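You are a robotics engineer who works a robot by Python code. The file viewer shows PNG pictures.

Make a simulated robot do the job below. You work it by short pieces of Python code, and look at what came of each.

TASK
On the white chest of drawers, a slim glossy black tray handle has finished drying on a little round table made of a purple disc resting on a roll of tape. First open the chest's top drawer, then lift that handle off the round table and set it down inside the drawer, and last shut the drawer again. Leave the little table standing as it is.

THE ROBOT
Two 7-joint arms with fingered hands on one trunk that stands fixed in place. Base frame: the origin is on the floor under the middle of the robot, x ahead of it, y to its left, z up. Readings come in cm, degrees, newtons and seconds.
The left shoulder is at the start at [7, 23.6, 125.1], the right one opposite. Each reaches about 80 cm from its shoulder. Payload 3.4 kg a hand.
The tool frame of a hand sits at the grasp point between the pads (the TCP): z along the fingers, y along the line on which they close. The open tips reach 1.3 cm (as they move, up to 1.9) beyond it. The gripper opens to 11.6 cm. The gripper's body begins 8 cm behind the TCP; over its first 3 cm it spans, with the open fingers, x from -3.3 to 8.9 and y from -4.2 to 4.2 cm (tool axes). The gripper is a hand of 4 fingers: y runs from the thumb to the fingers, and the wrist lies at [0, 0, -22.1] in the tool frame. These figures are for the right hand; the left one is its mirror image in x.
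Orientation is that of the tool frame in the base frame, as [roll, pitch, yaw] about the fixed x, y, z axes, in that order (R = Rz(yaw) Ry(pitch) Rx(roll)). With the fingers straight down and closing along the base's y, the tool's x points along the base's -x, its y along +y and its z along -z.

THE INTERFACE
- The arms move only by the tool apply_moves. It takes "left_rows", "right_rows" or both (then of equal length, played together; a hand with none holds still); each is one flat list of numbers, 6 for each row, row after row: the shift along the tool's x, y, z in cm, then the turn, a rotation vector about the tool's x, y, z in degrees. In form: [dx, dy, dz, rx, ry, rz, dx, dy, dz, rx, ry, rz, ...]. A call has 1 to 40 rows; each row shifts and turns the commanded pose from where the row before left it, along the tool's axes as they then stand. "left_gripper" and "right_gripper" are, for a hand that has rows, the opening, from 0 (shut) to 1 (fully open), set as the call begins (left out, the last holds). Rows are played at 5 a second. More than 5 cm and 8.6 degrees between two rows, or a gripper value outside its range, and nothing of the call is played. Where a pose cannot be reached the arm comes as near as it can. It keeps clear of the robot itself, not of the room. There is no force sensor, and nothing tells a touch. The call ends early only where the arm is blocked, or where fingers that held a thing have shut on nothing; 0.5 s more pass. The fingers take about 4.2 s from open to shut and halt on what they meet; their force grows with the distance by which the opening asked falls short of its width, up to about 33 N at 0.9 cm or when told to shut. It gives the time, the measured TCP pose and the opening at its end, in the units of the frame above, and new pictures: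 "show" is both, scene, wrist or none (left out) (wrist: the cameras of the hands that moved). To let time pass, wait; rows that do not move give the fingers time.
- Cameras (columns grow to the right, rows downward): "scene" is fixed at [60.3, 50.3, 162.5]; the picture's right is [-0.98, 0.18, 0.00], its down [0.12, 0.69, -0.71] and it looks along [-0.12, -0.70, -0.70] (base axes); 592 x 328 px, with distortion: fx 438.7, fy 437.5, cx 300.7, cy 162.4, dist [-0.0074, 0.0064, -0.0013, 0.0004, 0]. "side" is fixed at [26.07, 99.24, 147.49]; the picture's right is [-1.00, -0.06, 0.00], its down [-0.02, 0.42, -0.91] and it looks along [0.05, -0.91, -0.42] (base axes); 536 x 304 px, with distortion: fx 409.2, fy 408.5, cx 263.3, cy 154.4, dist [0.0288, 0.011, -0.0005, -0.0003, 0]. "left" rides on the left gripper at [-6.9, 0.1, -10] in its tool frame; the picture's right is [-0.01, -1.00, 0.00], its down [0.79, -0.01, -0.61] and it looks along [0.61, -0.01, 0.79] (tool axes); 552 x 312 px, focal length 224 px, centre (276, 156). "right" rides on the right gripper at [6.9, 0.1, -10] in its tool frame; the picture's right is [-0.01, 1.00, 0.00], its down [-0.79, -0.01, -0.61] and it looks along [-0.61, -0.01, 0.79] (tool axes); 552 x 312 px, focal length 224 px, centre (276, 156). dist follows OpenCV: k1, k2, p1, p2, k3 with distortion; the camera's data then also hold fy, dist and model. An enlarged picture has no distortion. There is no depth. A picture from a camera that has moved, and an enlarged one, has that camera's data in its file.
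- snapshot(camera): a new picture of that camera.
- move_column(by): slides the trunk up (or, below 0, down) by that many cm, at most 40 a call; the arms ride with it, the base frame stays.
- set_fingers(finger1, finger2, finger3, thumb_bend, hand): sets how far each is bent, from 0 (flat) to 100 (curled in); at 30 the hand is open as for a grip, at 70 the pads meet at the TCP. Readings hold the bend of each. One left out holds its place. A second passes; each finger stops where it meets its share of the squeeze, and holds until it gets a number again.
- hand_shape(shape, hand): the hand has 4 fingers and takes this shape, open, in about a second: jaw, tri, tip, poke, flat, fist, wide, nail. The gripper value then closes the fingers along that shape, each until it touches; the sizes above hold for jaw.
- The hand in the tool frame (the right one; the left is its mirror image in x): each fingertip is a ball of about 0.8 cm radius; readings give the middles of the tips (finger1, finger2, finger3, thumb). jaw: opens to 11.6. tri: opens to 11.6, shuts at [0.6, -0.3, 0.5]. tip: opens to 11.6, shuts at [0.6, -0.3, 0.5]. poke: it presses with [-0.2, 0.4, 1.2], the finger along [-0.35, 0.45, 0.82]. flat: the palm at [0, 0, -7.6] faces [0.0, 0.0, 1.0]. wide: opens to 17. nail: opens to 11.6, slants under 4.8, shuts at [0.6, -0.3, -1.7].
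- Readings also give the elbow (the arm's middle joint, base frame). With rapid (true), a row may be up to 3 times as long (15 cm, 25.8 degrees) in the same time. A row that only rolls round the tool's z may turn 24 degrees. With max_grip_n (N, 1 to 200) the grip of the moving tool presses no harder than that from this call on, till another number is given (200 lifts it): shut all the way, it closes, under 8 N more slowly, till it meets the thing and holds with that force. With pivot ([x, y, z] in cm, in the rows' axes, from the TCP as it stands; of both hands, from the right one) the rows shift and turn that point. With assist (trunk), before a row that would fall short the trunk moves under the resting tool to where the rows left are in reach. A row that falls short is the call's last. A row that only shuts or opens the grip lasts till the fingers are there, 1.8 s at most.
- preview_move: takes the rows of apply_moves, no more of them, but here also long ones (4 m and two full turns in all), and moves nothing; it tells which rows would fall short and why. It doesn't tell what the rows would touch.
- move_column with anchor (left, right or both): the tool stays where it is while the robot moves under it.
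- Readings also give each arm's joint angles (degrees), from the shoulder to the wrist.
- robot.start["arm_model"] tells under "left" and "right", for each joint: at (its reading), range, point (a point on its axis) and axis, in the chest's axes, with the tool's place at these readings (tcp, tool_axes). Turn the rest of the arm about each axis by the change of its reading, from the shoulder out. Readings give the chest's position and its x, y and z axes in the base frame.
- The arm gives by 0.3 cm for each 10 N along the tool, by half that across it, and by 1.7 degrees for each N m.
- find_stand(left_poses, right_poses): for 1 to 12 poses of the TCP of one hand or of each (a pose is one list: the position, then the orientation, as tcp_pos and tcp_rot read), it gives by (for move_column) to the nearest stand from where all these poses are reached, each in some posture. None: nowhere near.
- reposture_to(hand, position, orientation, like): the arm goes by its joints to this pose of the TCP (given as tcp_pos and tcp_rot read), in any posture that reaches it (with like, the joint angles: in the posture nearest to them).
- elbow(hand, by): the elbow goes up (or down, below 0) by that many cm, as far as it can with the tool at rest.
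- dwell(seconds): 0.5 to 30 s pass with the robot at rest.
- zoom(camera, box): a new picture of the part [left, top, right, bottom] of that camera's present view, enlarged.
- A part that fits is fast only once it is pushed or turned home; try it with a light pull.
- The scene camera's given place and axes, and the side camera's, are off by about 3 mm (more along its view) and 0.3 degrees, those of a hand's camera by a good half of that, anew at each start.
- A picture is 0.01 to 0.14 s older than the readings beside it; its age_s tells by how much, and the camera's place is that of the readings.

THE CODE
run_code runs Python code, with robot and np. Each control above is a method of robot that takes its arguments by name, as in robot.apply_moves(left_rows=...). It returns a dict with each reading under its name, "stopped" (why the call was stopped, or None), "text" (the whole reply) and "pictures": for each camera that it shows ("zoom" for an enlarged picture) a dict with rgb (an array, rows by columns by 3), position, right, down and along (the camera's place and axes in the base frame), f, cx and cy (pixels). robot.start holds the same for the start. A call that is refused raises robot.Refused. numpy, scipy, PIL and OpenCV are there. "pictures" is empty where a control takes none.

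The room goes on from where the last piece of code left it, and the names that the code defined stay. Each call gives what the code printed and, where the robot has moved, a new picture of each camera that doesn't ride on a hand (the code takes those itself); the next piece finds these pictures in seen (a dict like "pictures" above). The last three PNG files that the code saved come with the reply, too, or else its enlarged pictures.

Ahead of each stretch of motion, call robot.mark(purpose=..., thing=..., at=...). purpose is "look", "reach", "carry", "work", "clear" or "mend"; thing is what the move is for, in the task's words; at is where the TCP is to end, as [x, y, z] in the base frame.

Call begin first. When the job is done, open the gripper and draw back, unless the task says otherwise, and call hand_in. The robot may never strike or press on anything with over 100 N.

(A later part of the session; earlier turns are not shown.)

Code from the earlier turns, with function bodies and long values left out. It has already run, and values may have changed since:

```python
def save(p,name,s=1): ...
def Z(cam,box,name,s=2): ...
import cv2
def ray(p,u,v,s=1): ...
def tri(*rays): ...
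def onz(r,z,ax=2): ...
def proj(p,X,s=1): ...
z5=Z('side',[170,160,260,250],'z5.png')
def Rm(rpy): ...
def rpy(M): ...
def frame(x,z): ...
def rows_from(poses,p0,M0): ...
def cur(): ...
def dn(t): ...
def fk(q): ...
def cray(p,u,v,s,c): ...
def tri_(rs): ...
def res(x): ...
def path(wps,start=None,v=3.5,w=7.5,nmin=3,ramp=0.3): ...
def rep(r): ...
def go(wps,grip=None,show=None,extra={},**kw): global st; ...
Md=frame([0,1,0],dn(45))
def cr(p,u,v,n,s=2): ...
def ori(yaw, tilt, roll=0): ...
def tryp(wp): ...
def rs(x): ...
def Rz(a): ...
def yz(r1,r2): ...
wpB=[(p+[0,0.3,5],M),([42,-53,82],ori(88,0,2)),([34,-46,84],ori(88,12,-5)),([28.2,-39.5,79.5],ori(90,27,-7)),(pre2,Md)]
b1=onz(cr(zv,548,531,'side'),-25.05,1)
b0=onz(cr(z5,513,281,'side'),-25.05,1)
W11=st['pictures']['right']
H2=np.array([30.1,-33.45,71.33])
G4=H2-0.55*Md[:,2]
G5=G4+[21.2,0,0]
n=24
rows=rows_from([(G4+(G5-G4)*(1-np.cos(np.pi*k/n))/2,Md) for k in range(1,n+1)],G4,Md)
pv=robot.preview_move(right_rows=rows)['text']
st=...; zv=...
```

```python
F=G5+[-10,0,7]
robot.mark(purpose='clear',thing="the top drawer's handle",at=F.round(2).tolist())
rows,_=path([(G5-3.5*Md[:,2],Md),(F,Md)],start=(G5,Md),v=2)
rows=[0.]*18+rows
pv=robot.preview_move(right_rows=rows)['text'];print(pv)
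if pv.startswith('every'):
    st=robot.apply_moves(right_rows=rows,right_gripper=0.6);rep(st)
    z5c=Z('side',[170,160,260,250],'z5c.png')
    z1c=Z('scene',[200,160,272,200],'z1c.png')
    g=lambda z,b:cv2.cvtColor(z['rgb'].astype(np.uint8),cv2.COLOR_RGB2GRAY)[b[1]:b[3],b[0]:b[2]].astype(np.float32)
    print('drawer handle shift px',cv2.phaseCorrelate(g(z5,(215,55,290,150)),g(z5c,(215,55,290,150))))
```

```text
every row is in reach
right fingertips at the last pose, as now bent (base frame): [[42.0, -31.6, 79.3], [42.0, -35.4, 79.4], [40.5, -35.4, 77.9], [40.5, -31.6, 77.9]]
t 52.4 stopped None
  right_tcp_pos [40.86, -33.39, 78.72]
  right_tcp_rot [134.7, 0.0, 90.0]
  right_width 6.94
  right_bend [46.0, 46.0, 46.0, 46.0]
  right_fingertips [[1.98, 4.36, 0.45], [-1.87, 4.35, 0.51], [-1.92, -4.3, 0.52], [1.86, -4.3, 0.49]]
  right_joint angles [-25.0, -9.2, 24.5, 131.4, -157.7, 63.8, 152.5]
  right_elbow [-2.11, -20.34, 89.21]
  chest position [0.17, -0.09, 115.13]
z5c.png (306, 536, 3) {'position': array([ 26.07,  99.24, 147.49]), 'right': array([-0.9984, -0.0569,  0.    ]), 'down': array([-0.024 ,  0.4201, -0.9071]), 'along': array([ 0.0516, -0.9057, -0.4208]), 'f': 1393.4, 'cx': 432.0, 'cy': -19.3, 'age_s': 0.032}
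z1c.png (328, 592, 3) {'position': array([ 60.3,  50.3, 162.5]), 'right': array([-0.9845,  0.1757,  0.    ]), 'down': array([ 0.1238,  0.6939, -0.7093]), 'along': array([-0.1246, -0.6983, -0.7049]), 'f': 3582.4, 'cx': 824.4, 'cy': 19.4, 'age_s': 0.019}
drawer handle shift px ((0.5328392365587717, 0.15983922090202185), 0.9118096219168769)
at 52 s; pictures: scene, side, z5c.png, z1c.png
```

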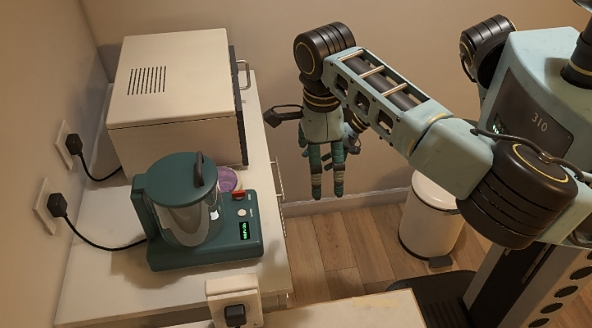

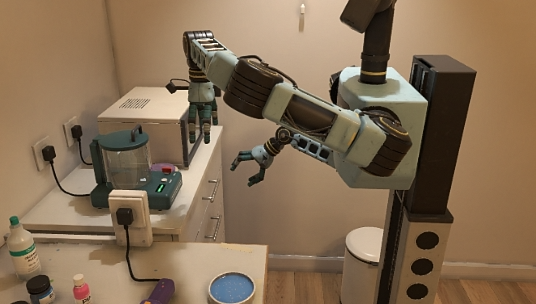

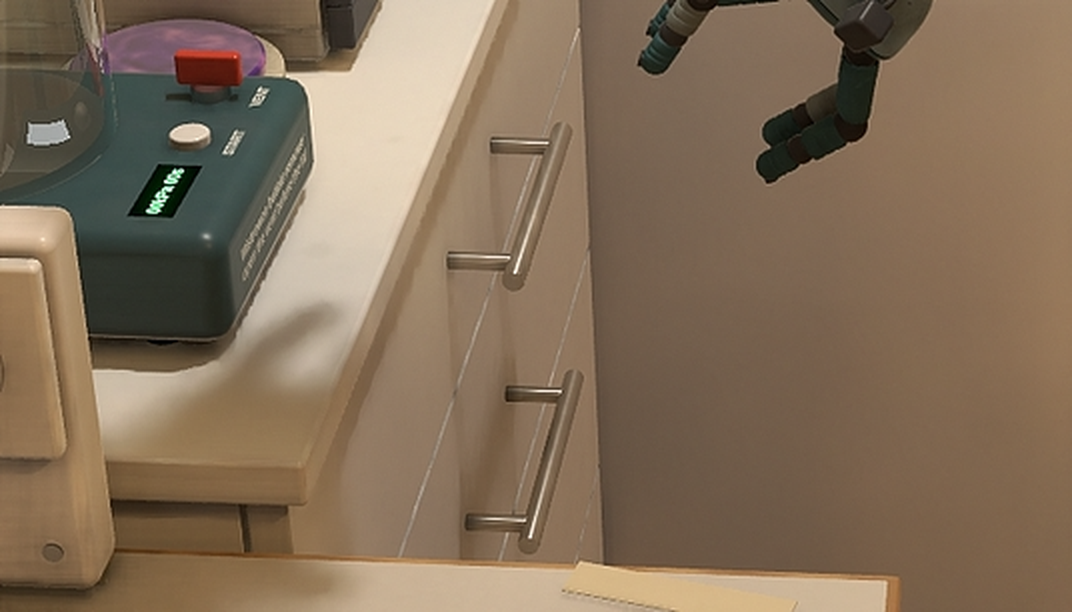

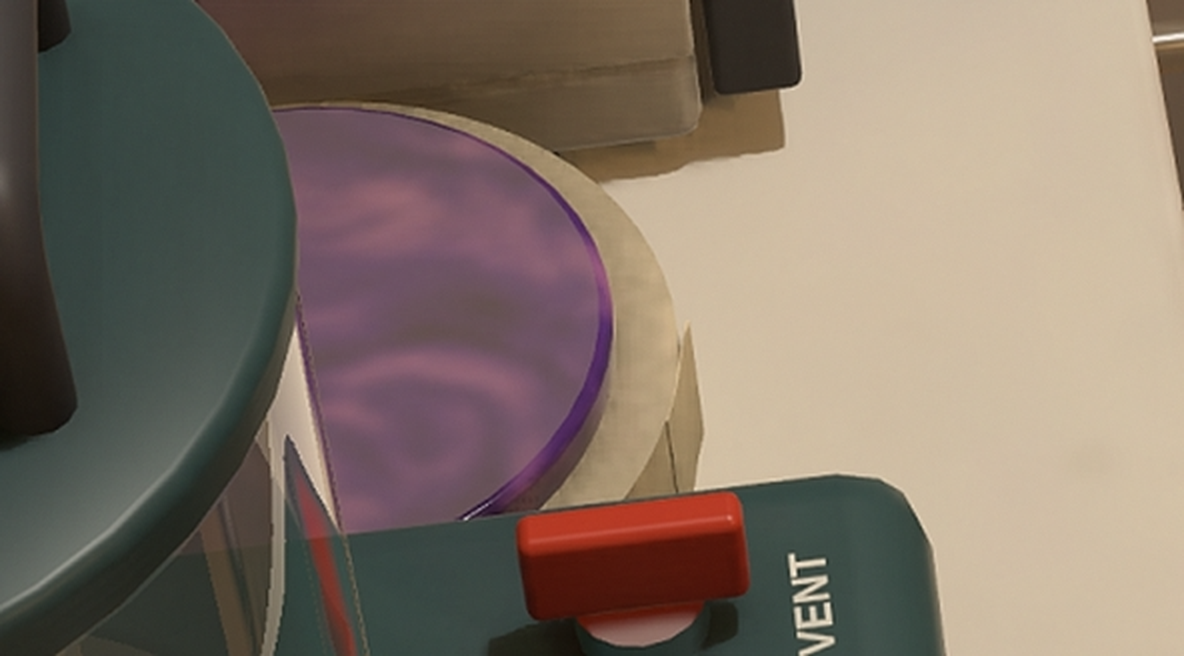

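Request:
hand_in()

```text
Handed in.
```

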